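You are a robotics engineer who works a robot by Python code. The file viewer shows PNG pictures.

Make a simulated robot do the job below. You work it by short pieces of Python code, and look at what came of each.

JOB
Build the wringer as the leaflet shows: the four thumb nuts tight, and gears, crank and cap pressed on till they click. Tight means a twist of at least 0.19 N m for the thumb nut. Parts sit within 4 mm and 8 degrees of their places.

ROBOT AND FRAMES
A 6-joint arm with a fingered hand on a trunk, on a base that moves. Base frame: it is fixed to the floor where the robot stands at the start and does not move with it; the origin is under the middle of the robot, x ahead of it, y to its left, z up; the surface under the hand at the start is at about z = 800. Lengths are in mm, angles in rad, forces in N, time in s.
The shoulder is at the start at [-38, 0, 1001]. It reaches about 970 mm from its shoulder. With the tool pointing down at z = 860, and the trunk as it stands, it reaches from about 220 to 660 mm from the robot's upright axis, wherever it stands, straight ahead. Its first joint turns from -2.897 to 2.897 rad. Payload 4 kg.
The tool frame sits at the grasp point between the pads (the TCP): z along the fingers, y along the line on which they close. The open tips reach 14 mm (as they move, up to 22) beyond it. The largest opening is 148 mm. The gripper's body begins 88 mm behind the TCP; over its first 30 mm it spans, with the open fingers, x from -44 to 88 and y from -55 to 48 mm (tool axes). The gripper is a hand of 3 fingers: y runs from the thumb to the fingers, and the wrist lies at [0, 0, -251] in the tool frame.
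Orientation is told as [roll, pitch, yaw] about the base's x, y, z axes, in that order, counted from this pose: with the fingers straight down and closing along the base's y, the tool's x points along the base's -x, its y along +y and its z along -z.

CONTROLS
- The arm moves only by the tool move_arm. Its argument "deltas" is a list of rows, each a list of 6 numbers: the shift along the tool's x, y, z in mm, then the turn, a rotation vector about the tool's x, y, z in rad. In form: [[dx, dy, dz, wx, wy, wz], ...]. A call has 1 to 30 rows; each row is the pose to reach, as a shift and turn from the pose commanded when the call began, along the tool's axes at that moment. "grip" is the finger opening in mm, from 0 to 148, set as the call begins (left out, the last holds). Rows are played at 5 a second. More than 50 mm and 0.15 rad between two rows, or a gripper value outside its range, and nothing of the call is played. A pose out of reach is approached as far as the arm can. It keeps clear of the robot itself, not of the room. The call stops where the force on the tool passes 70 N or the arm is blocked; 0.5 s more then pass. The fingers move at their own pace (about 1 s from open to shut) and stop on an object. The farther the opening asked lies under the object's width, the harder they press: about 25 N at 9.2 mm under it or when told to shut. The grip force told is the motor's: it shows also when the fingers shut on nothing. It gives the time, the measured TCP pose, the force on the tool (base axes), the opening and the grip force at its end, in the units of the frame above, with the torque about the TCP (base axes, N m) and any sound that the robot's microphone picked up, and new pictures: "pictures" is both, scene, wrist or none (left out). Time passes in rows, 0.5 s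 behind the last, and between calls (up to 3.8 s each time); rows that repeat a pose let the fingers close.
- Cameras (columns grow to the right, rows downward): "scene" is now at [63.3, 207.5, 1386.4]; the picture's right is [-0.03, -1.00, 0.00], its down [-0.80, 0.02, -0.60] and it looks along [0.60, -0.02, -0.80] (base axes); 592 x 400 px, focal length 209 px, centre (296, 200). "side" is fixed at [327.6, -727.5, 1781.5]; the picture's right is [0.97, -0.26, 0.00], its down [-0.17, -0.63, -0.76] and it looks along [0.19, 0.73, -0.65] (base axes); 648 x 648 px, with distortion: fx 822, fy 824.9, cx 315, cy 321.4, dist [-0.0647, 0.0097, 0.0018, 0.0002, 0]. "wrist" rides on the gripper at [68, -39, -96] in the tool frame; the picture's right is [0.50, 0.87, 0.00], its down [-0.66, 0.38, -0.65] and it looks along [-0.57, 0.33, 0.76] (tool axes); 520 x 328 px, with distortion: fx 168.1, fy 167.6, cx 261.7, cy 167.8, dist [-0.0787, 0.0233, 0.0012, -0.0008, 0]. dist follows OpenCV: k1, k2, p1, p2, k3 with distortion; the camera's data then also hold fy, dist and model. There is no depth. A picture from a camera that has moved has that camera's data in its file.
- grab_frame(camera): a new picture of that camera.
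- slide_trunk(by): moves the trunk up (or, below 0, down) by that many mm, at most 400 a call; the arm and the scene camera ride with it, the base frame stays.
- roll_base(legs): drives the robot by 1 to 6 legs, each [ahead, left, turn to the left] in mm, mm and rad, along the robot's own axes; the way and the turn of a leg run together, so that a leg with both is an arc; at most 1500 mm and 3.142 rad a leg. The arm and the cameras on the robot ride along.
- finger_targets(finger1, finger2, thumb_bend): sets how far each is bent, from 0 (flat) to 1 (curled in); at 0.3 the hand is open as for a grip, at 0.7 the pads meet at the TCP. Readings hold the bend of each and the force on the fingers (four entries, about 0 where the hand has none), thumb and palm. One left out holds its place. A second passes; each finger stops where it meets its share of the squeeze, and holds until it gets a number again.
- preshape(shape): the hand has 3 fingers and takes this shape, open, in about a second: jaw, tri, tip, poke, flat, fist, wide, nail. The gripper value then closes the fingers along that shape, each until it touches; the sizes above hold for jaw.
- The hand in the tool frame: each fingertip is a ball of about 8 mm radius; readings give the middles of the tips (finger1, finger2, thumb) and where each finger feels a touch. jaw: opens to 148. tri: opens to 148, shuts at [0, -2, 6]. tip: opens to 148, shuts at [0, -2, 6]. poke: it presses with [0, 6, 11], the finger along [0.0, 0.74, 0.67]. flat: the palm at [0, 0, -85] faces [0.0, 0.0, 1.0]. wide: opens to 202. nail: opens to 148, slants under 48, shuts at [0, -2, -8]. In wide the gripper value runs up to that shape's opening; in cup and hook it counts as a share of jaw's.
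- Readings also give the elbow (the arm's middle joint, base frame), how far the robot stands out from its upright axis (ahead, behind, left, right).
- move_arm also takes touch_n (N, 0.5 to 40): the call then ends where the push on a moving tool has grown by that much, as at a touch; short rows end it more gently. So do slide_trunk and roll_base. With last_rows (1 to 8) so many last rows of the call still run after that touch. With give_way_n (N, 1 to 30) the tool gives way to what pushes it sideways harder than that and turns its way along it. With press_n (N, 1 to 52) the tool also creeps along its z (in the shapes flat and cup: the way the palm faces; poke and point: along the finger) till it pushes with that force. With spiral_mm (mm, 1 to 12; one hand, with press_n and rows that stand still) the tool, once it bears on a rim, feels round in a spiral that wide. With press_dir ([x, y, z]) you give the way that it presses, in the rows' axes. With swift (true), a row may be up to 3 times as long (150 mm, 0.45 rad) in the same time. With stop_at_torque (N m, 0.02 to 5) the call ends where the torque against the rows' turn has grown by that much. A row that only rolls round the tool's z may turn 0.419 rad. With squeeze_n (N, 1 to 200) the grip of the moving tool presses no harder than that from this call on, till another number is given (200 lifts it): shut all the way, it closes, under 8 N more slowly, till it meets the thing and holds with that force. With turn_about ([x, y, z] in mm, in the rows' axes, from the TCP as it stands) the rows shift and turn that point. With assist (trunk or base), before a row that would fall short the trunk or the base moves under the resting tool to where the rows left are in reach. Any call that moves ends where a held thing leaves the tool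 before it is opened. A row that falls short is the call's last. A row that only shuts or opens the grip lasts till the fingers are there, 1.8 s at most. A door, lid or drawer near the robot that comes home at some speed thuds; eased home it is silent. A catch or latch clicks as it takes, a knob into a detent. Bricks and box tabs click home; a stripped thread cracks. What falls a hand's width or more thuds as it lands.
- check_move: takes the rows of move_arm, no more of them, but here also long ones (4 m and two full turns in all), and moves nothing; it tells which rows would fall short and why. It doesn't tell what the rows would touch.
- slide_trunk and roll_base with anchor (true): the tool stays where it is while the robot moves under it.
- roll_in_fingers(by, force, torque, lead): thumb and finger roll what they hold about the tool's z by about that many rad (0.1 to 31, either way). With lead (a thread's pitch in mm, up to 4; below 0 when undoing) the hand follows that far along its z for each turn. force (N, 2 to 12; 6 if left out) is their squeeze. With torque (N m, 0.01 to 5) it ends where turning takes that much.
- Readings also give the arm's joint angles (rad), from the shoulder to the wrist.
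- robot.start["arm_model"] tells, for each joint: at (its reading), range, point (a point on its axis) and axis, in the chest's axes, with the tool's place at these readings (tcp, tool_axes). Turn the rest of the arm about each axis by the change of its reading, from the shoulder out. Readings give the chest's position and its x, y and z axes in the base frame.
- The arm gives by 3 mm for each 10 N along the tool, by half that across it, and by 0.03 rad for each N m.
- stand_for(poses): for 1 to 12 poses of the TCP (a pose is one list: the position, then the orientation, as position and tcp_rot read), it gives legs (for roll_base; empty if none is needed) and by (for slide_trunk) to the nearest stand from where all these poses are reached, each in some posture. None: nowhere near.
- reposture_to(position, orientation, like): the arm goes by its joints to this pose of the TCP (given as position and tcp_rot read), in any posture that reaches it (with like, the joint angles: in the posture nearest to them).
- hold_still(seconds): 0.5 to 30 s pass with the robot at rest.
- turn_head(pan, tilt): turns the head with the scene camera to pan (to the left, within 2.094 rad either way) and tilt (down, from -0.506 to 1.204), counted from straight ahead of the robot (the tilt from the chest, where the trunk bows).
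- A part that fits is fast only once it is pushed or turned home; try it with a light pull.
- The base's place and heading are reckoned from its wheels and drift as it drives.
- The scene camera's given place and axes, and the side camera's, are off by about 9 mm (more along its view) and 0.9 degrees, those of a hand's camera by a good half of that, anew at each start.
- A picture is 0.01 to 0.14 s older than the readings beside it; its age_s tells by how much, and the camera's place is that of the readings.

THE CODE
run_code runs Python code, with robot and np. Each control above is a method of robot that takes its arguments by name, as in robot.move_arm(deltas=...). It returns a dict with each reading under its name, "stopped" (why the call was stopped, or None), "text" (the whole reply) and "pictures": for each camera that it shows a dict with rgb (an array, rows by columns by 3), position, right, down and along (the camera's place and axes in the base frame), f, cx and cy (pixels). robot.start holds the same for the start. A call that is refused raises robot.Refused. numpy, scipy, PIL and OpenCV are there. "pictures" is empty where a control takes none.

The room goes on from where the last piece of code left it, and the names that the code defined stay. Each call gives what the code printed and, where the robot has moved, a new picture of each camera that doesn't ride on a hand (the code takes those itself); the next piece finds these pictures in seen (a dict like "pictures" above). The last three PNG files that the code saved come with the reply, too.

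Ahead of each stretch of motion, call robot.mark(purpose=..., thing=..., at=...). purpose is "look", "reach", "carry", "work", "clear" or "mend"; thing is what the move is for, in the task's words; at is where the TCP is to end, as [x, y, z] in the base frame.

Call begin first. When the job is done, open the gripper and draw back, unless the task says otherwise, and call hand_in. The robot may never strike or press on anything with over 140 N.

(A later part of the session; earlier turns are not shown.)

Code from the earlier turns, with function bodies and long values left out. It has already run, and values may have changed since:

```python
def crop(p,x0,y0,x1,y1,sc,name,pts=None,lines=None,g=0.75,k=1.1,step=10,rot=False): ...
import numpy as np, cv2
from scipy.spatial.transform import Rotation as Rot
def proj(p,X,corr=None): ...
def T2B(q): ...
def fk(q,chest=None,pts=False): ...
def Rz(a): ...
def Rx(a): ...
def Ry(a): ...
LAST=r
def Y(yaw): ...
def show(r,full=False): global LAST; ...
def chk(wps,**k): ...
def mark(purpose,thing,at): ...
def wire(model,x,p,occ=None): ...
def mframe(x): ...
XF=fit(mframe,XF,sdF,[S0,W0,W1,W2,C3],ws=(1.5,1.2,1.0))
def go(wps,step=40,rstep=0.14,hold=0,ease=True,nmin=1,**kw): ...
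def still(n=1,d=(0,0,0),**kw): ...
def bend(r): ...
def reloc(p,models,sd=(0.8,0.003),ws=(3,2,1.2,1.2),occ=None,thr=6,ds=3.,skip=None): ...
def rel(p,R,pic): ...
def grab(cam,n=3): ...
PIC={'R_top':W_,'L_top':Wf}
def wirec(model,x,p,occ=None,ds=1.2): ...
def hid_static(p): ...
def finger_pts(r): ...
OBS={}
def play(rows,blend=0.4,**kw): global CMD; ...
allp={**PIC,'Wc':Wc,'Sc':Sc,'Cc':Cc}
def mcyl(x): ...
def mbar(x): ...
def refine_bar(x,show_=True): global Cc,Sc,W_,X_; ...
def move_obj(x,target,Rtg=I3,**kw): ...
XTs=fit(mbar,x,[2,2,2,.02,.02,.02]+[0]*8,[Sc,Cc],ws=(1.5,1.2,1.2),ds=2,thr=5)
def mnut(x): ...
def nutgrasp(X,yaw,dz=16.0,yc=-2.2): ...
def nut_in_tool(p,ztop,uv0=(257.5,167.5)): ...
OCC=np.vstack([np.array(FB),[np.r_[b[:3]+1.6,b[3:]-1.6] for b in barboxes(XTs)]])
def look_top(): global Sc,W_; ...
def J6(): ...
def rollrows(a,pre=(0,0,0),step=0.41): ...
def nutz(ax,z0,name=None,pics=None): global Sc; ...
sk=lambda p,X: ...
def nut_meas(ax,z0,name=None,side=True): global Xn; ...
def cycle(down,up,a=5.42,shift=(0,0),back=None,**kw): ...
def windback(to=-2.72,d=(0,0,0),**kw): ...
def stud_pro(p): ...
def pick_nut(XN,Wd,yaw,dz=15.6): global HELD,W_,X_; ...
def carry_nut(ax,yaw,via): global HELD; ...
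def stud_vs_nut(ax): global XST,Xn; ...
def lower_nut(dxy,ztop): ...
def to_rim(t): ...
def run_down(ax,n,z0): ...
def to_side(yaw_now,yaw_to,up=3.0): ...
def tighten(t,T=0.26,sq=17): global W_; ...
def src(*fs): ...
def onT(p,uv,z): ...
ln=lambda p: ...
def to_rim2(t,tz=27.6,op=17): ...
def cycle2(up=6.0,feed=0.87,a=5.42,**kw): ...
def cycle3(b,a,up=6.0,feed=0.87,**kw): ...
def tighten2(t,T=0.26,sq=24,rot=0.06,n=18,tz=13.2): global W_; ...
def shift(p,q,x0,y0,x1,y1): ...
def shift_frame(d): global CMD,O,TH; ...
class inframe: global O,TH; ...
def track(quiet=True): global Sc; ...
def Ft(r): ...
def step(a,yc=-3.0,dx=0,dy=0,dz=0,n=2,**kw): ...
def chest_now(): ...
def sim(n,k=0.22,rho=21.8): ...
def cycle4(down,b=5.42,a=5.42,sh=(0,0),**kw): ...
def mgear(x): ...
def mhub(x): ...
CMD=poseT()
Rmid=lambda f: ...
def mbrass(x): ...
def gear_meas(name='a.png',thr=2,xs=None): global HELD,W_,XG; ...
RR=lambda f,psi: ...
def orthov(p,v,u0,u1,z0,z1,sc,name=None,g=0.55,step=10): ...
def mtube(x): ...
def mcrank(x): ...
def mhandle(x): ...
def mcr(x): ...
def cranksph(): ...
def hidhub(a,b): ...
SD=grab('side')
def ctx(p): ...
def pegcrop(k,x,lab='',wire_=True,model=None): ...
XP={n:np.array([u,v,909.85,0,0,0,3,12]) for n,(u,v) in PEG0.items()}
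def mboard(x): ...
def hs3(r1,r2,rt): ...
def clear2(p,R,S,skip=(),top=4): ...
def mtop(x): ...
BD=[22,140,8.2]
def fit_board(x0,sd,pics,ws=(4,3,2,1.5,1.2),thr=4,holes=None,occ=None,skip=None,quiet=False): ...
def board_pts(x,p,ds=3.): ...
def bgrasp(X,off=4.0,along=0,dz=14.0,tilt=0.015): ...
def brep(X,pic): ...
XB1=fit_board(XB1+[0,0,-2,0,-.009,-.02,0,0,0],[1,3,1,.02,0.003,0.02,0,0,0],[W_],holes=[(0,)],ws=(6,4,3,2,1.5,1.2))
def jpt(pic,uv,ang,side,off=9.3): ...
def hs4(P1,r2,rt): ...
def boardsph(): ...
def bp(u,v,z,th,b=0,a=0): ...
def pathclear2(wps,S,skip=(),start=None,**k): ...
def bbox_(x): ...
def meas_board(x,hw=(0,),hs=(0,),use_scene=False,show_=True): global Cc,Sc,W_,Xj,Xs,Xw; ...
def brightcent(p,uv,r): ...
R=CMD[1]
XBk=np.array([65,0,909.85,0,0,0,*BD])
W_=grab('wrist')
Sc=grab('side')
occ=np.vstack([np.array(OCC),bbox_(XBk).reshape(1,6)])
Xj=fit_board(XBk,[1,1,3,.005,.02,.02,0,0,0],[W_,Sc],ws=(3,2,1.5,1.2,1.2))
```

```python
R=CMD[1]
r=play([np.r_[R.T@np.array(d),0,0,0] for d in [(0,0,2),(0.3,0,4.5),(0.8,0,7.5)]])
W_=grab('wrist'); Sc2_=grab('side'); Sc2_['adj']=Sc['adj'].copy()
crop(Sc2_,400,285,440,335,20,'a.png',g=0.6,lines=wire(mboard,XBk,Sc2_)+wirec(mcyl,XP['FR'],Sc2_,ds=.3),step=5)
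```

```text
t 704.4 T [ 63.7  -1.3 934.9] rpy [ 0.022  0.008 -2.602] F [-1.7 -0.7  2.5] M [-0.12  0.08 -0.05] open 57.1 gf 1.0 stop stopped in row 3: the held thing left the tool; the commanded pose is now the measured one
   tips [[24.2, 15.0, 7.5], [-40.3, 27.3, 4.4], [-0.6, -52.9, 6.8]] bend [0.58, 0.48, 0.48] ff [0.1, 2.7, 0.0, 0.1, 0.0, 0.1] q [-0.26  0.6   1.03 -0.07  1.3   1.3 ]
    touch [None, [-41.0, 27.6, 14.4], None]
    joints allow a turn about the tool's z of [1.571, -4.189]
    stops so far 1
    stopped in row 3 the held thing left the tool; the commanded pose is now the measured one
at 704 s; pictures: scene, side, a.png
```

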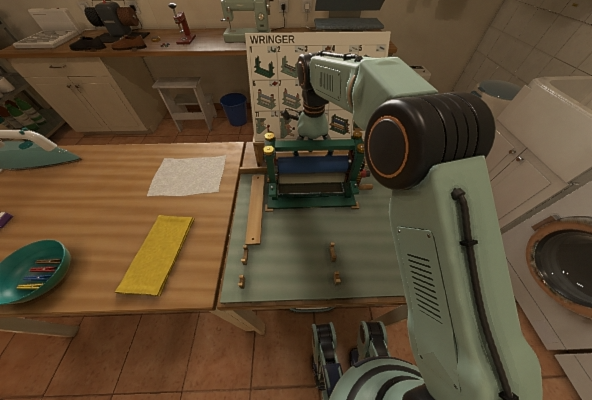

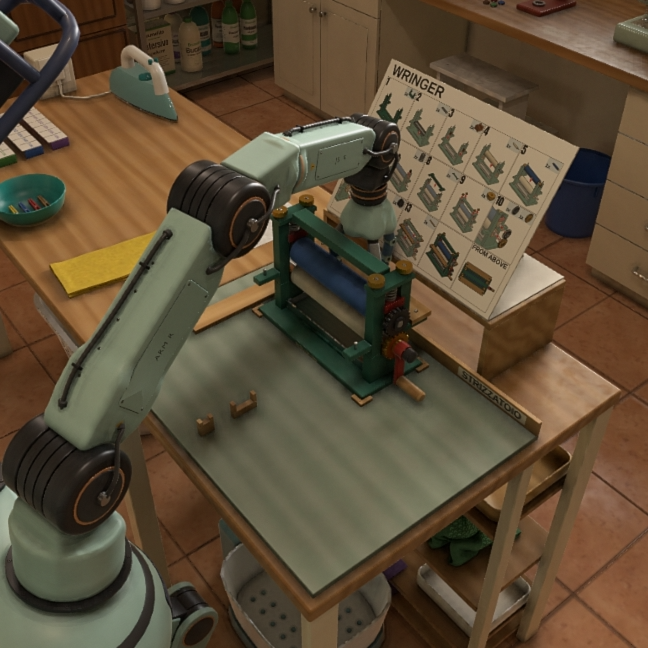

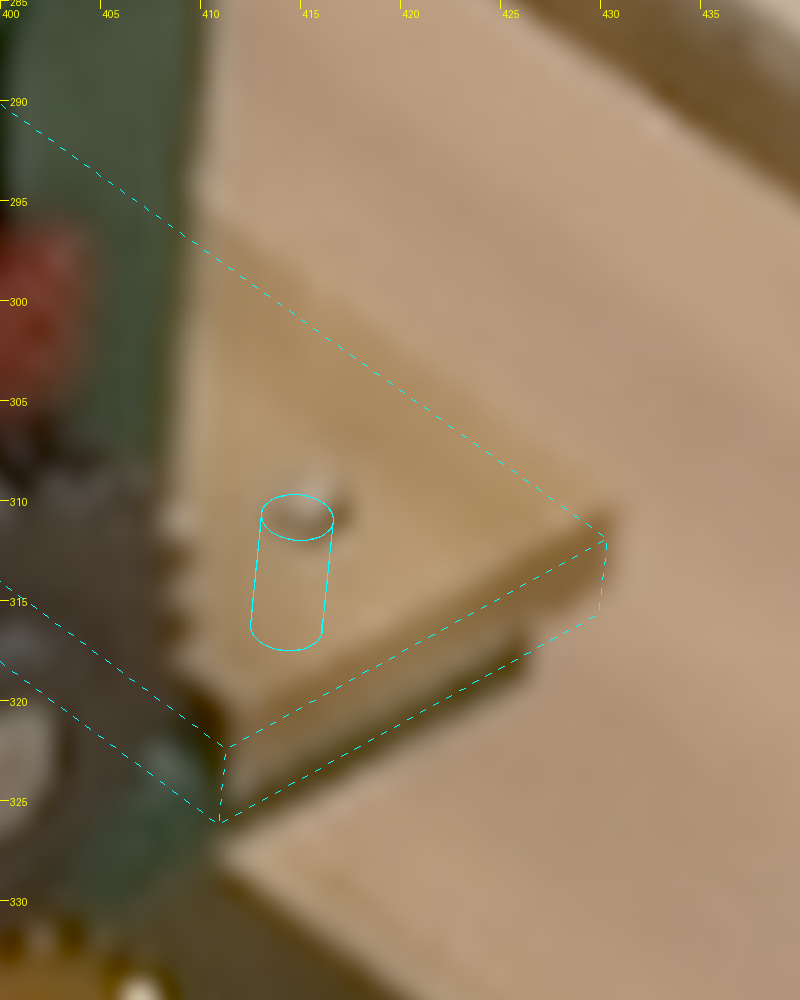

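```python
Sx=hs4([[38,-91],[52,-39],[42,-7.5],[28.5,7.5]],50,53); R=CMD[1]
wpE=[([65.5,-1.3,944],R),([73,-1,975],R),([80,0,1020],Ry(-0.03)@R),([66,8,1066],Ry(-0.1)@R)]
print(pathclear2(wpE,Sx,step=25,rstep=.11))
mark('clear','board',wpE[-1][0])
r=go(wpE,step=25,rstep=.11)
W_=grab('wrist'); Sc=grab('side'); PIC['back_done']=allp['back_done']=W_
reloc(W_,[mframe(XF),mbar(XTs)],sd=(2,0.004),ws=(4,3,2,1.2,1.2),skip=hid_static(W_),occ=occ)
reloc(Sc,[mframe(XF),mbar(XTs)],sd=(2,0.004),ws=(2,1.5,1.2),skip=hid_static(Sc),occ=occ)
crop(W_,0,0,520,328,2,'c.png',g=0.6,lines=wire(mboard,XBk,W_))
q=np.array(LAST['joint angles']); p_,R_,L,AX=fk(q,chest_now(),True); print(L.round(0),AX.round(2))
pts=[proj(Sc,T2B((L[4]+AX[4]*s)[None]))[0] for s in(-70,-60,-50,-40,0,40,50,60,70)]
crop(Sc,300,10,460,170,6,'a.png',g=0.7,pts=pts)
```

```text
(7, [(2.5, 'top0', [65.0, -1.0, 941.0]), (6.3, 'blue', [66.0, -1.0, 947.0]), (10.1, 'top0', [69.0, -1.0, 958.0]), (10.9, 'top0', [72.0, -1.0, 970.0]), (13.1, 'top0', [74.0, -1.0, 982.0])])
t 706.4 T [  67.3    9.  1065.9] rpy [ 0.075  0.096 -2.597] F [-0.2 -0.4 -1. ] M [-0.   -0.03 -0.02] open 57.5 gf 0.0 stop None
   tips [[26.7, 15.4, 5.9], [-38.6, 28.3, 5.6], [-0.6, -52.9, 6.8]] bend [0.58, 0.49, 0.48] ff [0.1, 0.1, 0.0, 0.0, 0.0, 0.0] q [-0.3   0.52  0.8  -0.11  1.51  1.32]
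    joints allow a turn about the tool's z of [1.571, -4.189]
    stops so far 1
reloc n 434 rms 0.48 dTCP [ 0.2   3.07 -4.09] drot [-0.0023  0.0187  0.0105]
reloc n 1301 rms 0.31 dTCP [-0.05 -0.92  1.76] drot [-0.0034 -0.0005 -0.0013]
[[-591. -151.  836.]
 [-558. -151. 1001.]
 [-292.  -86. 1258.]
 [-187.  -56. 1302.]
 [  37.   11. 1314.]
 [  46.   10. 1245.]] [[-0.2   0.   -0.98]
 [-0.29  0.96  0.06]
 [-0.29  0.96  0.06]
 [ 0.96  0.29  0.05]
 [-0.28  0.96 -0.05]
 [ 0.12 -0.01 -0.99]]
at 706 s; pictures: scene, side, c.png, a.png
```

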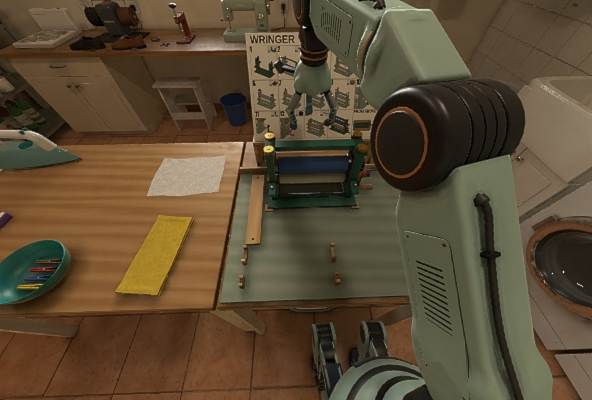

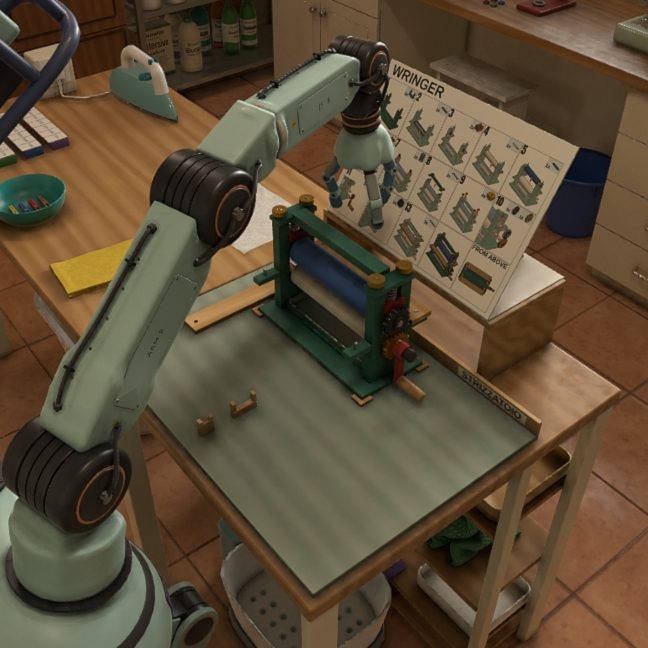

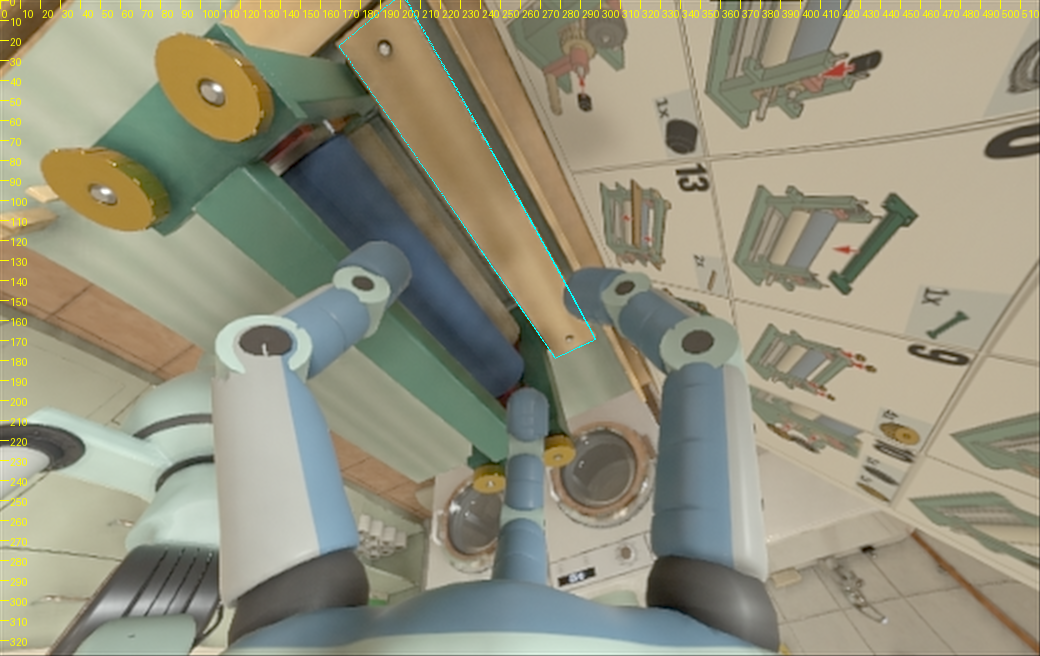

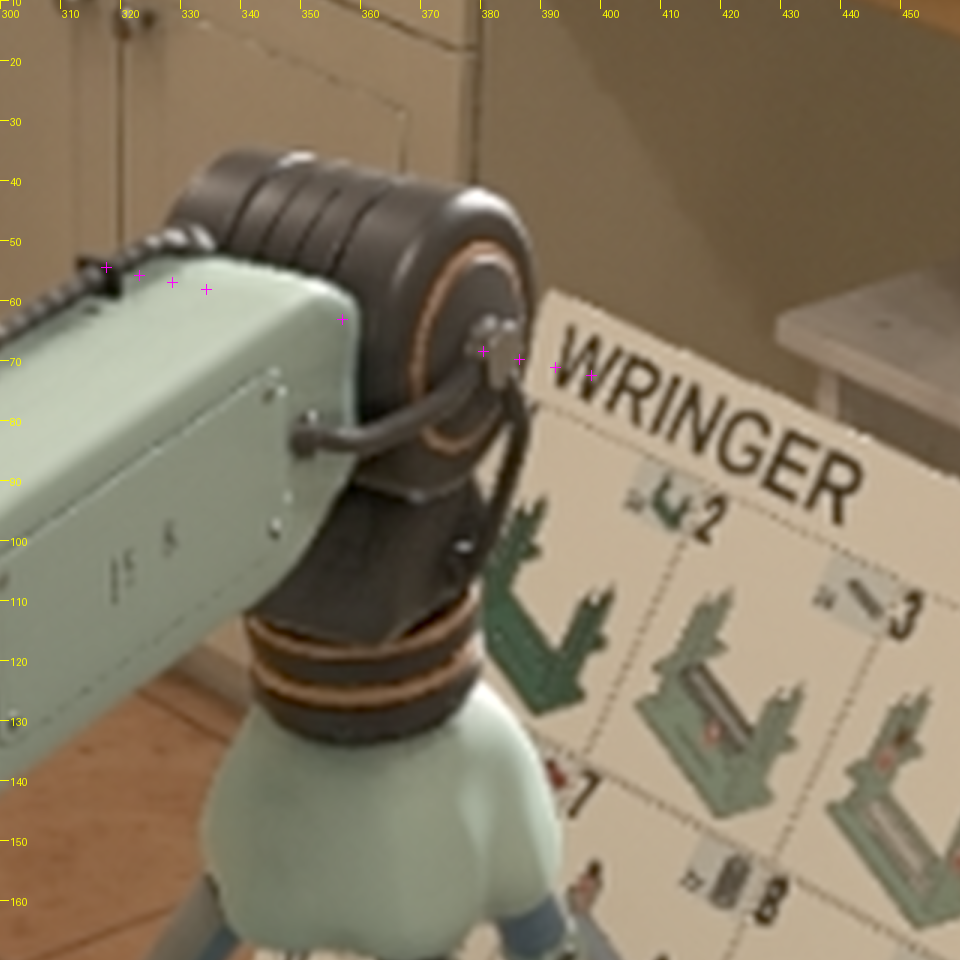

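```python
Wh=PIC['cap_hover']
print([onT(Wh,uv,817).round(0).tolist() for uv in((119,118),(134,104),(157,124),(154,129))])
OBS['boardB']=np.array([[43,-140,910],[87,140,920.5]])
def bgrasp2(X,off,along,dz=15.5,tilt=0.05):
    # thumb on the board's -x side, pair on +x
    Rb=Rz(X[3]); R=Rb@Ry(tilt)@Y(np.radians(-90))
    return X[:3]+Rb@[off,along,dz],R
XL0=np.r_[-56.8,189.2,812,np.pi/2+0.011,0,0,BD]
pg,Rg=bgrasp2(XL0,0.5,36); print(pg,Rg.round(3))
S62=hs3(62,62,62); Sg=hs3(62,62,31)
print(clear2(pg,Rg,Sg,skip=('mat','boardL'),top=6))
print(clear2(pg+[0,0,35],Rg,S62,skip=('mat','boardL'),top=6))
wpF=[([15,55,1085],Ry(-.08)@Y(np.radians(-118))),([-75,150,1082],Ry(-.03)@Y(np.radians(-65))),([-125,215,1010],Y(np.radians(-25))),([-112,205,915],Rx(-.04)@Y(np.radians(-3))),(pg+[0,0,24],Rg)]
print(pathclear2(wpF,S62,step=42,rstep=.14)); print(pathclear2(wpF,Sg,step=42,rstep=.14))
chk(wpF,step=42,rstep=.14,start=CMD)
```

```text
[[-79.0, 132.0, 817.0], [-79.0, 158.0, 817.0], [-54.0, 160.0, 817.0], [-52.0, 153.0, 817.0]]
[-92.80332191 189.30397774 827.5       ] [[-1.    -0.011  0.001]
 [-0.011  0.999 -0.05 ]
 [ 0.    -0.05  -0.999]]
[(2.5, 'frame10', [0.0, -48.0, -66.0]), (5.6, 'cornerNL', [0.0, -31.0, 6.0]), (16.9, 'frame0', [0.0, -34.0, 2.0]), (21.6, 'peg-11', [0.0, -46.0, -72.0]), (32.1, 'frame9', [-26.0, -31.0, -93.0]), (34.0, 'top2', [0.0, 0.0, -190.0])]
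[(-3.2, 'frame10', [0.0, -69.0, -44.0]), (13.6, 'peg-11', [0.0, -70.0, -48.0]), (32.1, 'frame9', [-26.0, -31.0, -93.0]), (32.5, 'top2', [0.0, 0.0, -150.0]), (33.8, 'nutNL', [0.0, 0.0, -150.0]), (34.3, 'cornerNL', [0.0, -62.0, 6.0])]
(21, [(-3.4, 'frame10', [-93.0, 189.0, 851.0]), (-0.4, 'frame10', [-95.0, 191.0, 859.0]), (3.0, 'frame10', [-98.0, 193.0, 866.0]), (9.3, 'frame10', [-103.0, 197.0, 881.0]), (16.2, 'frame10', [-107.0, 201.0, 896.0])])
(21, [(-3.1, 'frame10', [-93.0, 189.0, 851.0]), (-0.3, 'frame10', [-95.0, 191.0, 859.0]), (2.8, 'frame10', [-98.0, 193.0, 866.0]), (12.2, 'frame10', [-103.0, 197.0, 881.0]), (22.9, 'frame10', [-107.0, 201.0, 896.0])])
21 every row is in reach
fingertips at the last pose, as now bent (base frame): [[461.0, 484.0, 845.0], [514.0, 522.0, 846.0], [512.0, 433.0, 847.0]]
at 706 s; pictures: scene, side
```

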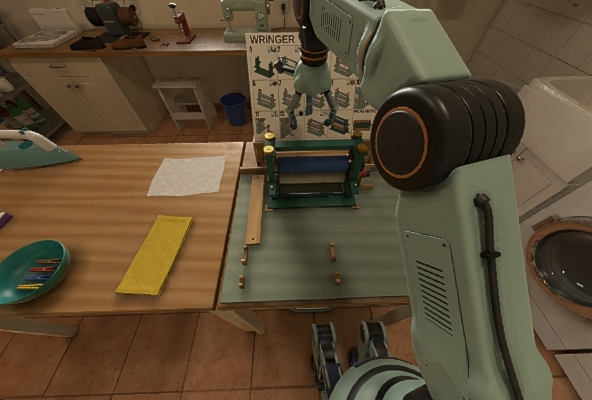

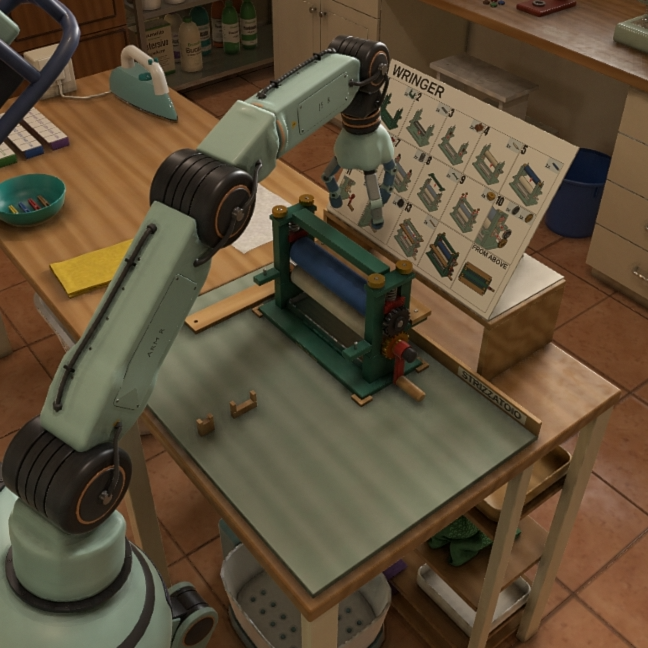

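```python
def hs5(r1,r2,Pt):
    S=[]
    for ang,P in((np.pi/6,finger_pts(r1)),(5*np.pi/6,finger_pts(r2)),(-np.pi/2,Pt)):
        P=[np.array(q,float) for q in P]; e=np.array([np.cos(ang),np.sin(ang)])
        for (a,b,ra,rb) in((P[0],P[1],10.5,10.5),(P[1],P[2],10.5,9.3),(P[2],P[3],9.3,9)):
            for t in np.linspace(0,1,9): q=a+(b-a)*t; S.append([*(e*q[0]),q[1],ra+(rb-ra)*t])
    for z in(-93,-105,-118):
        for a in np.arange(36)*np.pi/18: S.append([40*np.cos(a),40*np.sin(a),z,8])
    S.append([69,-39,-102,19])
    for z in range(-150,-300,-20): S.append([0,0,z,42])
    return np.array(S)
OBS['cornerNL']=np.array([[-79,132,812],[-52,160,818]])
St=hs5(60,60,[[38,-91],[56,-40],[44,-8.5],[32,8]]); Sh=hs5(61.5,61.5,[[38,-91],[50,-39],[39,-7.5],[25,7.7]])
for al in(36,38,40,42):
    pg,Rg=bgrasp2(XL0,1.5,al)
    a=[clear2(pg+d,Rg,St,skip=('mat','boardL'),top=1)[0][:2] for d in([0,0,0],[0,0,13],[-2,4,24],[-5,12,45])]
    # placing: board frame turned by -90 deg
    Hp=(Rg.T@(XL0[:3]+[0,-1.5,0]-pg),Rg.T@mboard(XL0)[1]); Rt=Ry(-0.03)@Hp[1].T; pt=np.array([-65,0,911.5])-Rt@Hp[0]
    print(al,a,'| place',pt.round(1),[c[:2] for c in clear2(pt,Rt,Sh,top=4)])
```

```text
36 [(4.4, 'frame10'), (0.4, 'frame10'), (1.7, 'frame10'), (8.8, 'frame10')] | place [-62.5  36.  927.1] [(-2.1, 'blue'), (-1.2, 'top0'), (7.5, 'white'), (8.2, 'frame9')]
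38 [(5.4, 'frame10'), (1.8, 'frame10'), (3.3, 'frame10'), (10.1, 'frame10')] | place [-62.5  38.  927.1] [(-2.1, 'blue'), (-1.2, 'top0'), (6.2, 'frame9'), (7.5, 'white')]
40 [(6.7, 'frame10'), (3.3, 'frame10'), (4.9, 'frame10'), (11.5, 'frame10')] | place [-62.5  40.  927.1] [(-2.1, 'blue'), (-1.2, 'top0'), (4.2, 'frame9'), (7.5, 'white')]
42 [(8.0, 'frame10'), (5.0, 'frame10'), (6.7, 'frame10'), (13.0, 'frame10')] | place [-62.5  42.  927.1] [(-2.1, 'blue'), (-1.2, 'top0'), (2.2, 'frame9'), (7.5, 'white')]
at 706 s; pictures: none, as the robot has not moved
```

```python
al=39.5; pg,Rg=bgrasp2(XL0,1.3,al)
Hp=(Rg.T@(XL0[:3]+[0,4.5,0]-pg),Rg.T@mboard(XL0)[1])
for b in(0.02,0.03,0.04,0.06):
    Rt=Ry(-b)@Hp[1].T; pt=np.array([-65,0,912])-Rt@Hp[0]; print(b,pt.round(1),[c[:2] for c in clear2(pt,Rt,Sh,top=4)])
S60=hs3(60,60,60); hovL=pg+[-10,22,60]
wpF=[([15,55,1085],Ry(-.08)@Y(np.radians(-118))),([-75,150,1082],Ry(-.03)@Y(np.radians(-65))),([-128,218,1005],Y(np.radians(-24))),([-120,218,930],Rx(-.04)@Y(np.radians(-3))),(hovL,Rg)]
print(pathclear2(wpF,S60,step=42,rstep=.14))
chk(wpF,step=42,rstep=.14,start=CMD)
```

```text
0.02 [-68.5  39.5 927.4] [(3.6, 'blue'), (3.9, 'top0'), (4.6, 'frame9'), (12.7, 'white')]
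0.03 [-68.7  39.5 927.4] [(4.1, 'blue'), (4.6, 'frame9'), (4.9, 'top0'), (12.9, 'white')]
0.04 [-68.8  39.5 927.4] [(4.5, 'blue'), (4.6, 'frame9'), (6.0, 'top0'), (13.1, 'white')]
0.06 [-69.1  39.5 927.3] [(4.6, 'frame9'), (5.5, 'blue'), (8.2, 'top0'), (13.5, 'white')]
(21, [(16.8, 'frame10', [-106.0, 212.0, 887.0]), (21.4, 'frame10', [-109.0, 213.0, 895.0]), (25.1, 'frame10', [-112.0, 215.0, 902.0]), (26.1, 'top0', [60.0, 14.0, 1069.0]), (26.7, 'top0', [63.0, 11.0, 1068.0])])
21 every row is in reach
fingertips at the last pose, as now bent (base frame): [[439.0, 500.0, 881.0], [492.0, 538.0, 882.0], [491.0, 448.0, 884.0]]
at 706 s; pictures: scene, side
```

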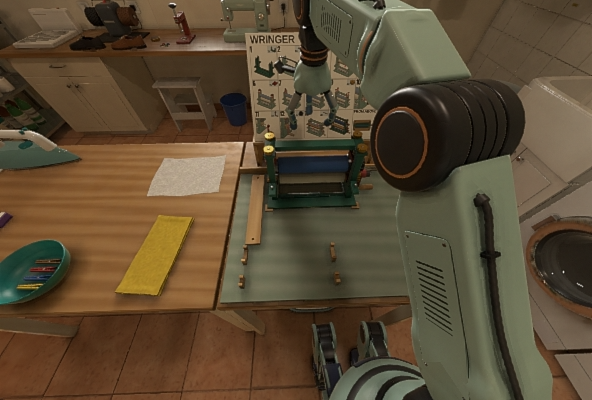

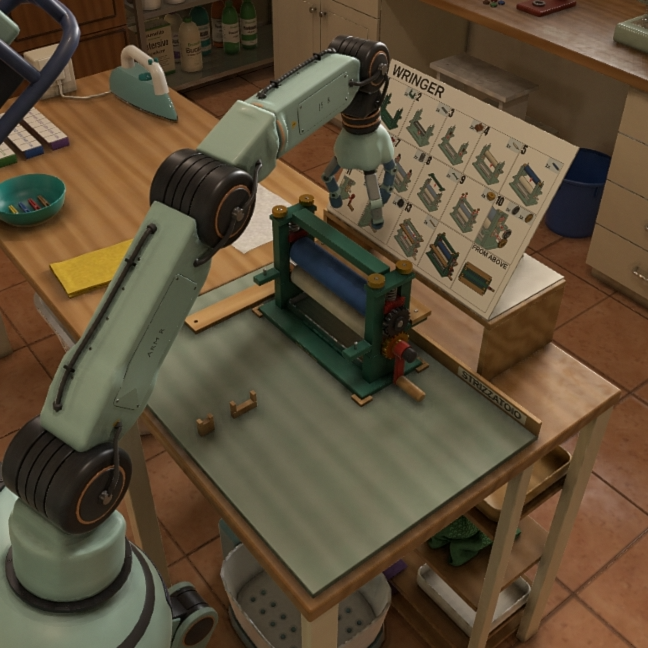

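```python
mark('reach','board',pg)
r=go(wpF,step=42,rstep=.14,grip=104,squeeze_n=11)
r=show(robot.finger_targets(thumb_bend=0.585))
W_=grab('wrist'); PIC['bL_hover']=allp['bL_hover']=W_
occ=np.vstack([np.array(OCC),bbox_(XBk).reshape(1,6)])
reloc(W_,[mframe(XF),mbar(XTs)],sd=(2,0.004),ws=(4,3,2,1.2,1.2),skip=hid_static(W_),occ=occ)
XL1=fit_board(XL0,[2,3,1.5,.02,0.003,0.003,0,0,0],[W_],holes=[(0,)]); brep(XL1,W_)
crop(W_,0,0,520,328,2,'c.png',g=0.6,lines=wire(mboard,XL1,W_)+wire(mboard,XBk,W_))
```

```text
t 711.1 T [-105.3  211.2  887.1] rpy [-0.047 -0.001  0.014] F [ 0.3 -0.5 -0.1] M [ 0.    0.   -0.05] open 103.0 gf 0.0 stop None
   tips [[52.2, 29.4, 5.9], [-51.6, 29.7, 6.0], [0.0, -59.5, 6.7]] bend [0.42, 0.42, 0.43] ff [0.0, 0.0, 0.0, 0.0, 0.1, 0.0] q [-0.73  0.53  1.38 -0.19  1.12 -0.78]
    joints allow a turn about the tool's z of [3.665, -2.094]
    stops so far 1
t 712.1 T [-105.4  211.4  887.2] rpy [-0.045 -0.004  0.013] F [-0.4  0.1  0.4] M [-0.02  0.02 -0.02] open 65.5 gf 0.0 stop None
   tips [[52.2, 29.4, 5.9], [-51.6, 29.7, 6.0], [0.3, -32.4, 6.3]] bend [0.42, 0.42, 0.57] ff [0.0, 0.0, 0.0, 0.0, 0.1, 0.0] q [-0.73  0.53  1.38 -0.19  1.12 -0.78]
    mean force [0.0, 0.08, -0.07]
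    stops so far 1
reloc n 393 rms 0.51 dTCP [ 3.25 -0.17  0.11] drot [0.0042 0.0143 0.0035]
board [-55.4398 188.6718 810.0835   1.5819   0.001    0.      22.     140.       8.2   ] 
  sd [0.1992 0.1721 0.5507 0.0019 0.0032 0.003 ] n [180] holes [('wrist', 0)] [-0.1 -0.8]
tips in board frame [[52.4, 99.9, 71.2], [53.2, -3.8, 70.0], [-9.1, 47.7, 72.9]] tcp [23.5 47.5 77.8]
at 712 s; pictures: scene, side, c.png
```

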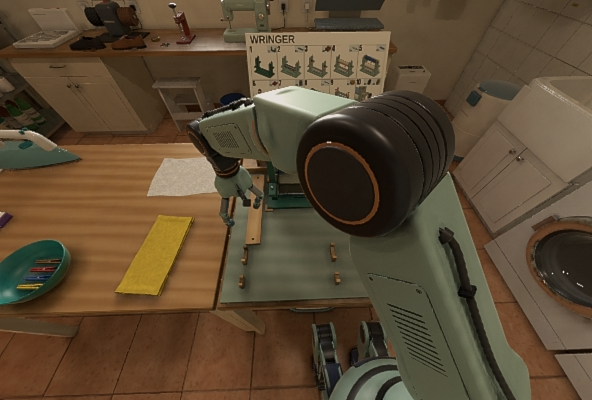

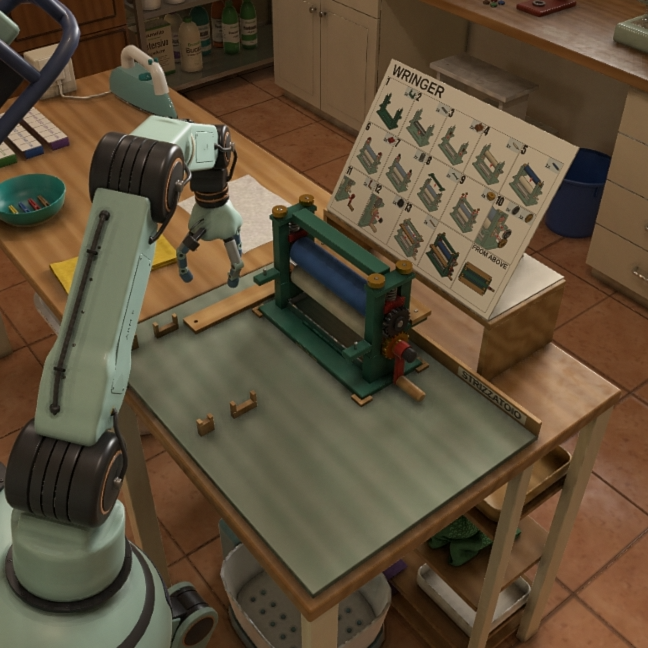

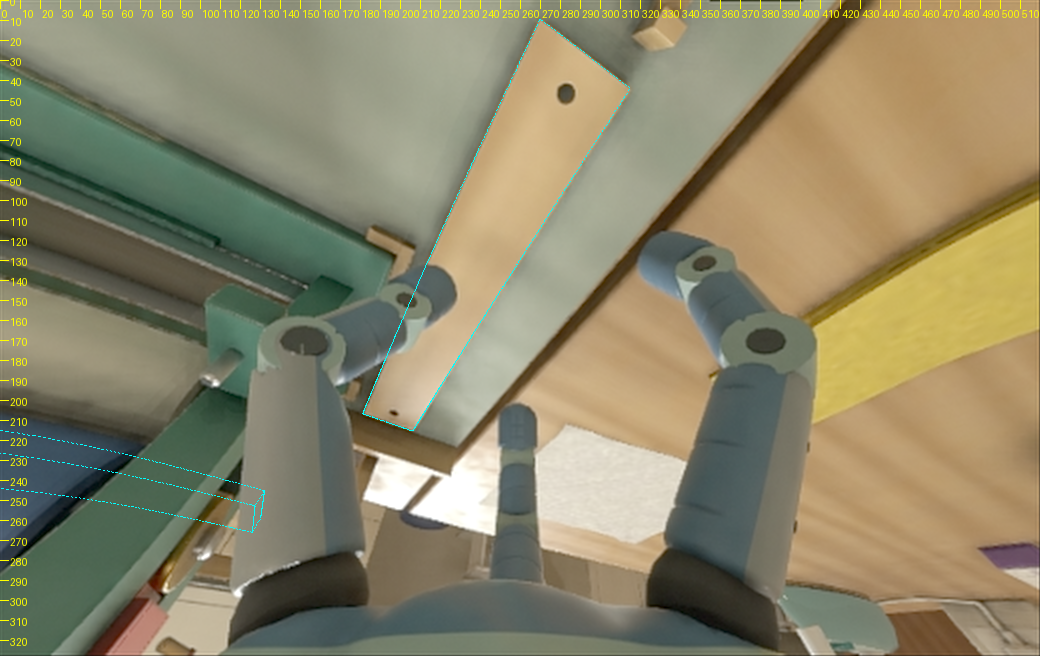

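```python
W0=grab('wrist'); XL1=fit_board(XL0,[3,3,2,.02,0.003,0.003,0,0,0],[W0],holes=[(0,1)]); brep(XL1,W0)
pg,Rg=bgrasp2(XL1,1.3,al); print(pg)
r=go([rel(pg+[-4,9,34],Rg,W0),rel(pg+[0,0,13.5],Rg,W0)],step=14,ease=False,hold=1)
W_=grab('wrist'); XL1=fit_board(XL1,[1.5,3,2,.02,0.003,0.003,0,0,0],[W_],holes=[(0,1)]); brep(XL1,W_)
crop(W_,60,0,420,260,3,'c.png',g=0.6,lines=wire(mboard,XL1,W_))
```

```text
board [-57.445  188.248  811.737    1.5787  -0.0027   0.0001  22.     140.       8.2   ] 
  sd [0.1457 0.1749 0.6041 0.0017 0.0045 0.003 ] n [180] holes [('wrist', 0), ('wrist', 1)] [ 0.1 -1.6  0.2 -0. ]
tips in board frame [[52.8, 100.9, 69.0], [53.6, -2.9, 68.9], [-8.7, 48.7, 71.4]] tcp [24.  48.6 76.2]
[-96.95406602 189.2345477  827.23695903]
t 713.2 T [-96.3 189.1 838.9] rpy [-0.054  0.009  0.012] F [ 0.2 -0.5  0.3] M [-0.01 -0.03  0.02] open 64.4 gf 0.0 stop None
   tips [[52.2, 29.4, 5.9], [-51.6, 29.7, 6.0], [0.2, -29.9, 6.2]] bend [0.42, 0.42, 0.58] ff [0.0, 0.1, 0.1, 0.0, 0.0, 0.1] q [-0.68  0.57  1.45 -0.19  1.02 -0.81]
    joints allow a turn about the tool's z of [3.665, -2.094]
    stops so far 1
board [-57.8924 187.9355 810.2243   1.578   -0.0033   0.0006  22.     140.       8.2   ] 
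  sd [0.1328 0.1964 0.4055 0.0017 0.0025 0.0032] n [205] holes [('wrist', 0), ('wrist', 1)] [  3.5 -11.   -0.2  -0.3]
tips in board frame [[30.3, 92.8, 22.4], [31.1, -11.0, 20.9], [-28.7, 40.5, 24.7]] tcp [ 1.5 40.4 29.2]
at 713 s; pictures: scene, side, c.png
```

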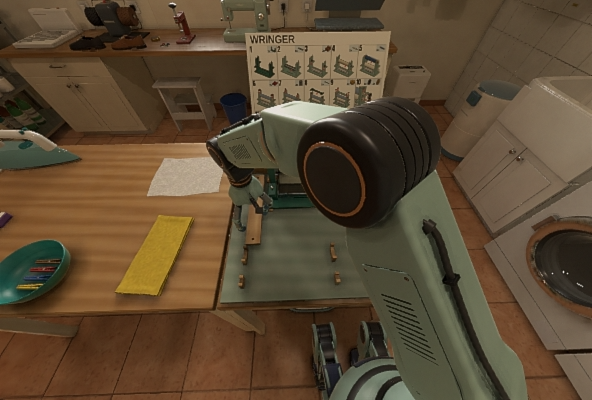

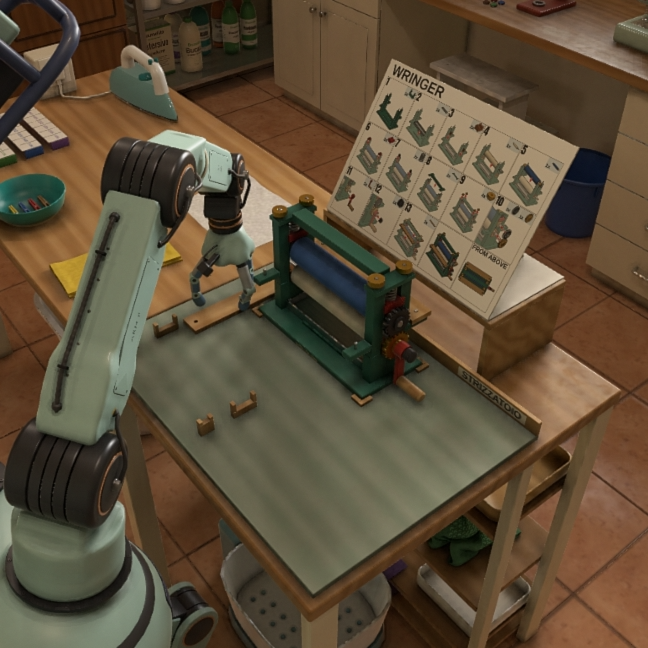

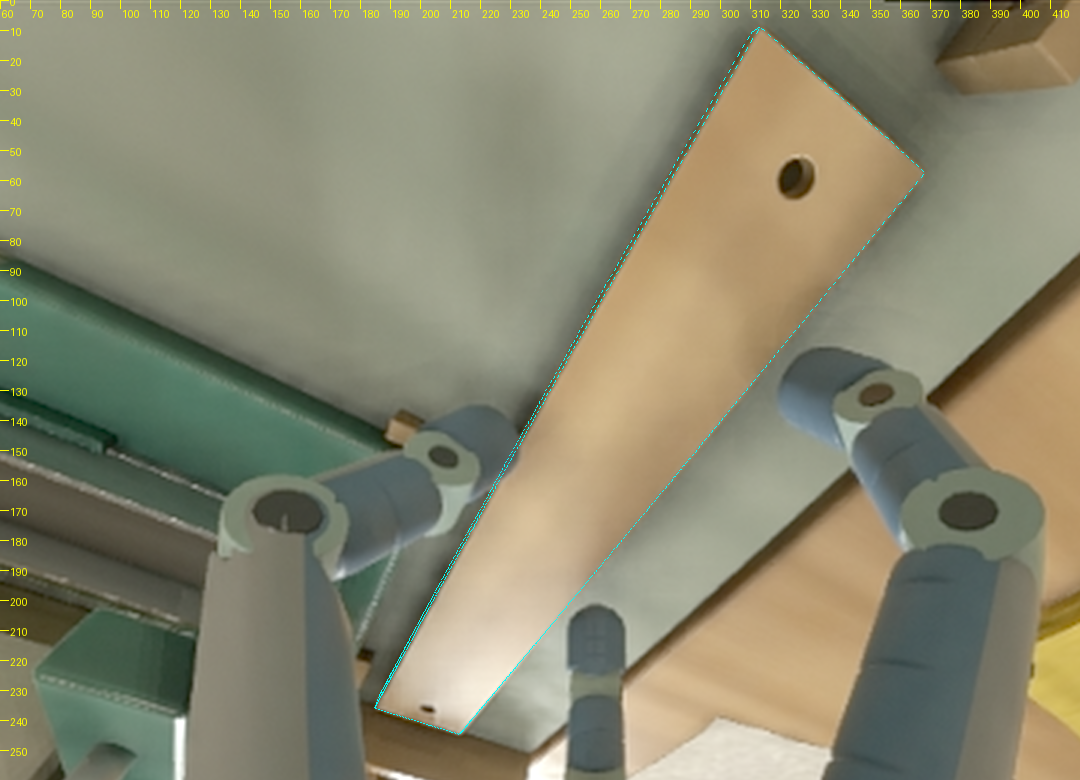

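```python
r=show(robot.finger_targets(thumb_bend=0.565))
W_=grab('wrist'); XL1=fit_board(XL1,[1.5,3,2,.02,0.003,0.003,0,0,0],[W_],holes=[(1,)]); brep(XL1,W_)
```

```text
t 714.1 T [-96.4 189.1 839.2] rpy [-0.054  0.007  0.012] F [-0.3 -0.2 -0.4] M [-0.02  0.01 -0.02] open 67.5 gf 0.1 stop None
   tips [[52.2, 29.4, 5.9], [-51.6, 29.7, 6.0], [-0.5, -33.9, 5.2]] bend [0.42, 0.42, 0.56] ff [0.0, 0.0, 0.0, 0.1, 0.0, 0.0] q [-0.68  0.57  1.45 -0.19  1.02 -0.81]
    mean force [0.06, -0.13, 0.11]
    stops so far 1
board [-58.0271 188.561  810.5798   1.5784  -0.0032   0.001   22.     140.       8.2   ] 
  sd [0.1387 0.1792 0.3839 0.0016 0.0024 0.003 ] n [222] holes [('wrist', 1)] [-0.1 -0.5]
tips in board frame [[29.8, 92.7, 22.3], [30.5, -11.1, 21.0], [-33.1, 39.7, 25.9]] tcp [ 1.  40.3 29.2]
at 714 s; pictures: scene, side
```

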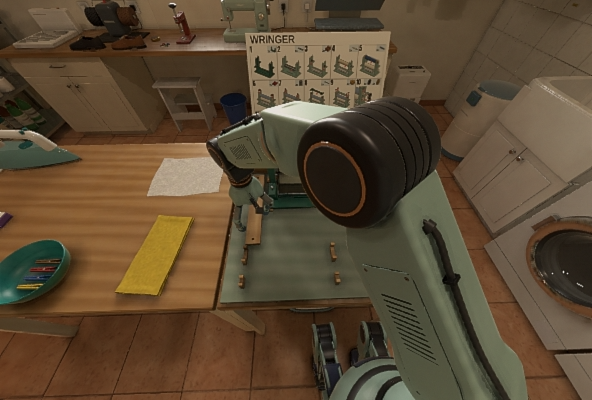

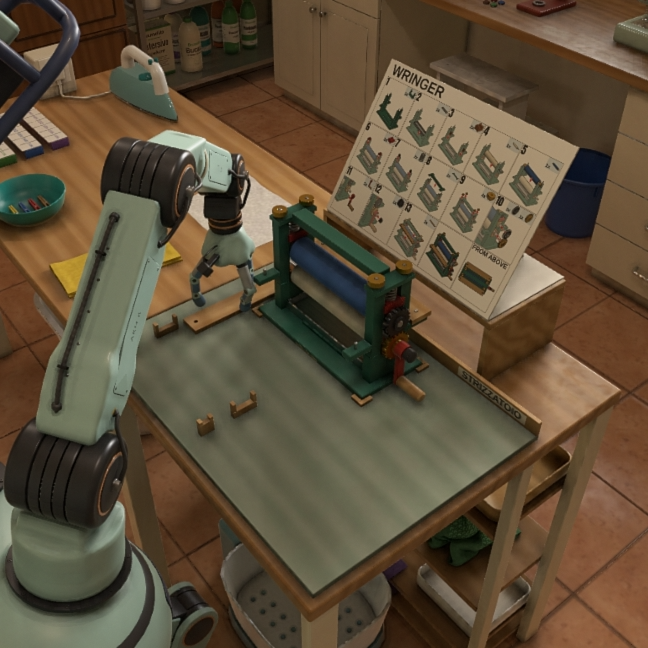

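```python
pg,Rg=bgrasp2(XL1,2.0,40,dz=15.3); tp=rel(pg,Rg,W_); print(tp[0]-CMD[0])
p_,R_=CMD; rv=Rot.from_matrix(R_.T@tp[1]).as_rotvec(); d=tp[0]-p_
rows=[np.r_[R_.T@np.array([d[0]*f,d[1]*f,-z]),rv*f] for f,z in((.7,3),(1,6.5),(1,9.5),(1,11.5),(1,12.7),(1,13.7),(1,14.7))]
r=play(rows,touch_n=3)
W_=grab('wrist'); XL1=fit_board(XL1,[1.5,3,2,.02,0.003,0.003,0,0,0],[W_],holes=[(1,)]); brep(XL1,W_)
crop(W_,60,0,420,260,3,'c.png',g=0.6,lines=wire(mboard,XL1,W_))
```

```text
[  0.46402757   1.00576942 -13.77929243]
t 716.2 T [-97.4 189.4 827.5] rpy [-0.044 -0.001  0.006] F [-0.3  0.2  0.1] M [ 0.05 -0.01  0.02] open 67.6 gf 0.1 stop stopped in row 7: the force on the tool changed by as much as was asked; the commanded pose now lies on the row's line, as far along as the tool got
   tips [[52.2, 29.4, 5.9], [-51.6, 29.7, 6.0], [-0.5, -33.9, 5.2]] bend [0.42, 0.42, 0.56] ff [0.4, 0.2, 0.0, 0.0, 0.1, 0.0] q [-0.68  0.58  1.47 -0.19  0.97 -0.79]
    touch [[52.4, 36.3, 15.2], [-52.1, 34.8, 16.1], None]
    joints allow a turn about the tool's z of [3.665, -2.094]
    stops so far 1
    stopped in row 7 the force on the tool changed by as much as was asked; the commanded pose now lies on the row's line, as far along as the tool got
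board [-57.6806 187.7828 812.6455   1.5802  -0.0028   0.0012  22.     140.       8.2   ] 
  sd [0.1244 0.1761 0.3485 0.0016 0.0022 0.003 ] n [215] holes [('wrist', 1)] [-0.  -0.5]
tips in board frame [[31.1, 92.4, 9.8], [30.9, -11.4, 9.6], [-32.3, 40.0, 13.2]] tcp [ 1.8 40.3 16.9]
at 716 s; pictures: scene, side, c.png
```

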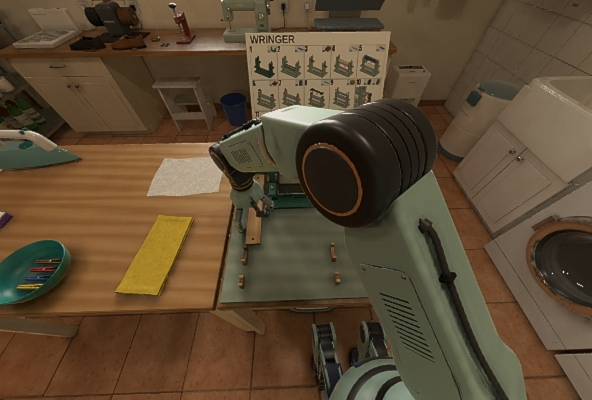

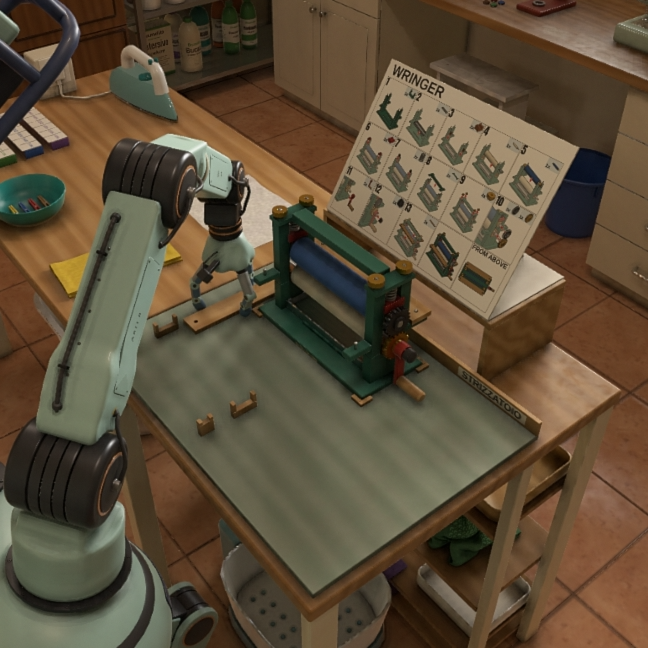

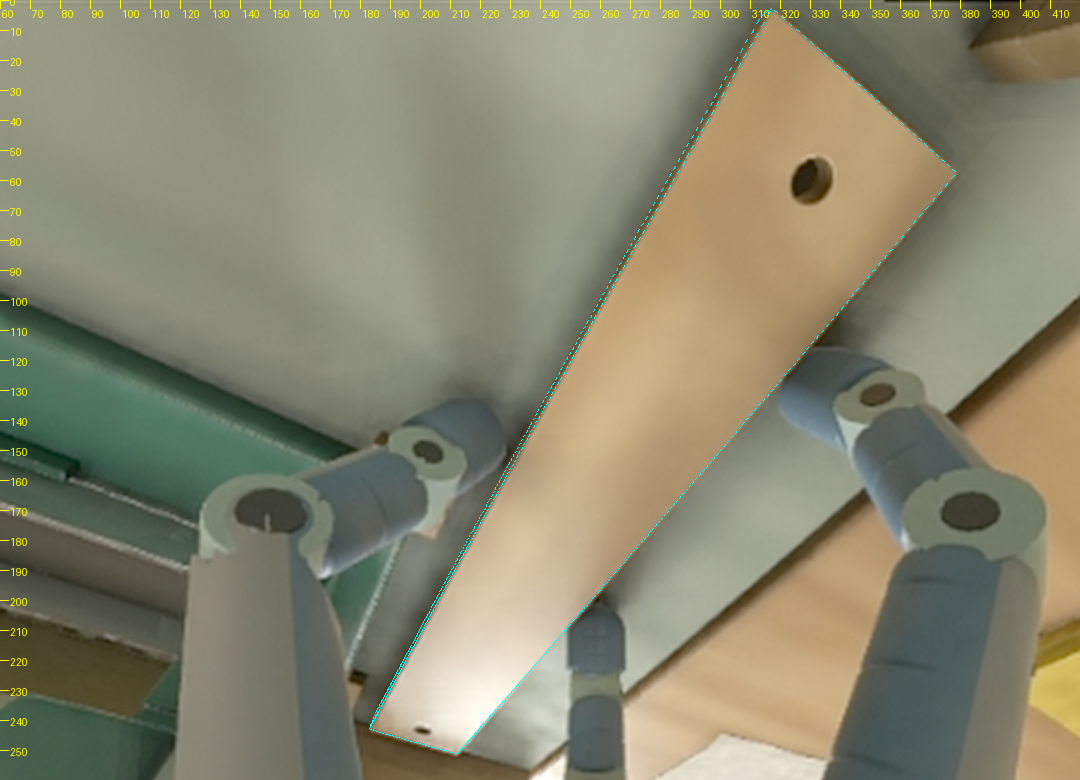

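```python
r=still(1,d=(0,0,-1.0))
r=show(robot.finger_targets(thumb_bend=0.665))
W_=grab('wrist'); XL1=fit_board(XL1+[0,3,0,0,0,0,0,0,0],[1.5,3,2,.03,0.003,0.02,0,0,0],[W_],holes=[(1,)],ws=(7,5,3,2,1.5,1.2)); brep(XL1,W_)
crop(W_,60,0,420,260,3,'c.png',g=0.6,lines=wire(mboard,XL1,W_))
```

```text
t 716.9 T [-97.4 189.3 827.5] rpy [-0.044 -0.001  0.006] F [-0.6 -0.5  0.4] M [0.02 0.02 0.01] open 67.6 gf 0.2 stop stopped in row 1: the held thing left the tool; the commanded pose is now the measured one
   tips [[52.2, 29.4, 5.9], [-51.6, 29.7, 6.0], [-0.5, -33.9, 5.2]] bend [0.42, 0.42, 0.56] ff [0.1, 0.2, 0.0, 0.1, 0.1, 0.1] q [-0.68  0.58  1.47 -0.19  0.97 -0.79]
    joints allow a turn about the tool's z of [3.665, -2.094]
    stops so far 1
    stopped in row 1 the held thing left the tool; the commanded pose is now the measured one
t 718.2 T [-97.3 189.3 827.6] rpy [-0.044 -0.001  0.006] F [0.1 0.1 0.6] M [ 0.02 -0.01 -0.02] open 61.7 gf 4.3 stop None
   tips [[52.3, 31.2, 5.8], [-52.1, 31.6, 7.0], [0.1, -24.1, 8.0]] bend [0.41, 0.41, 0.64] ff [2.3, 2.3, 0.0, 0.0, 5.2, 0.0] q [-0.68  0.58  1.47 -0.19  0.97 -0.79]
    mean force [0.11, -0.53, 0.54]
    touch [[51.5, 26.2, 5.4], [-51.8, 26.1, 6.1], [0.0, -18.5, 7.8]]
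    stops so far 1
board [-57.5993 192.0605 812.7385   1.5728  -0.0024   0.0064  22.     140.       8.2   ] 
  sd [0.1351 0.2584 0.4607 0.0018 0.0024 0.0146] n [194] holes [('wrist', 1)] [-0.2 -0.3]
tips in board frame [[27.8, 92.8, 9.9], [28.4, -11.6, 8.6], [-27.4, 40.5, 9.8]] tcp [-3.  40.4 16.8]
at 718 s; pictures: scene, side, c.png
```

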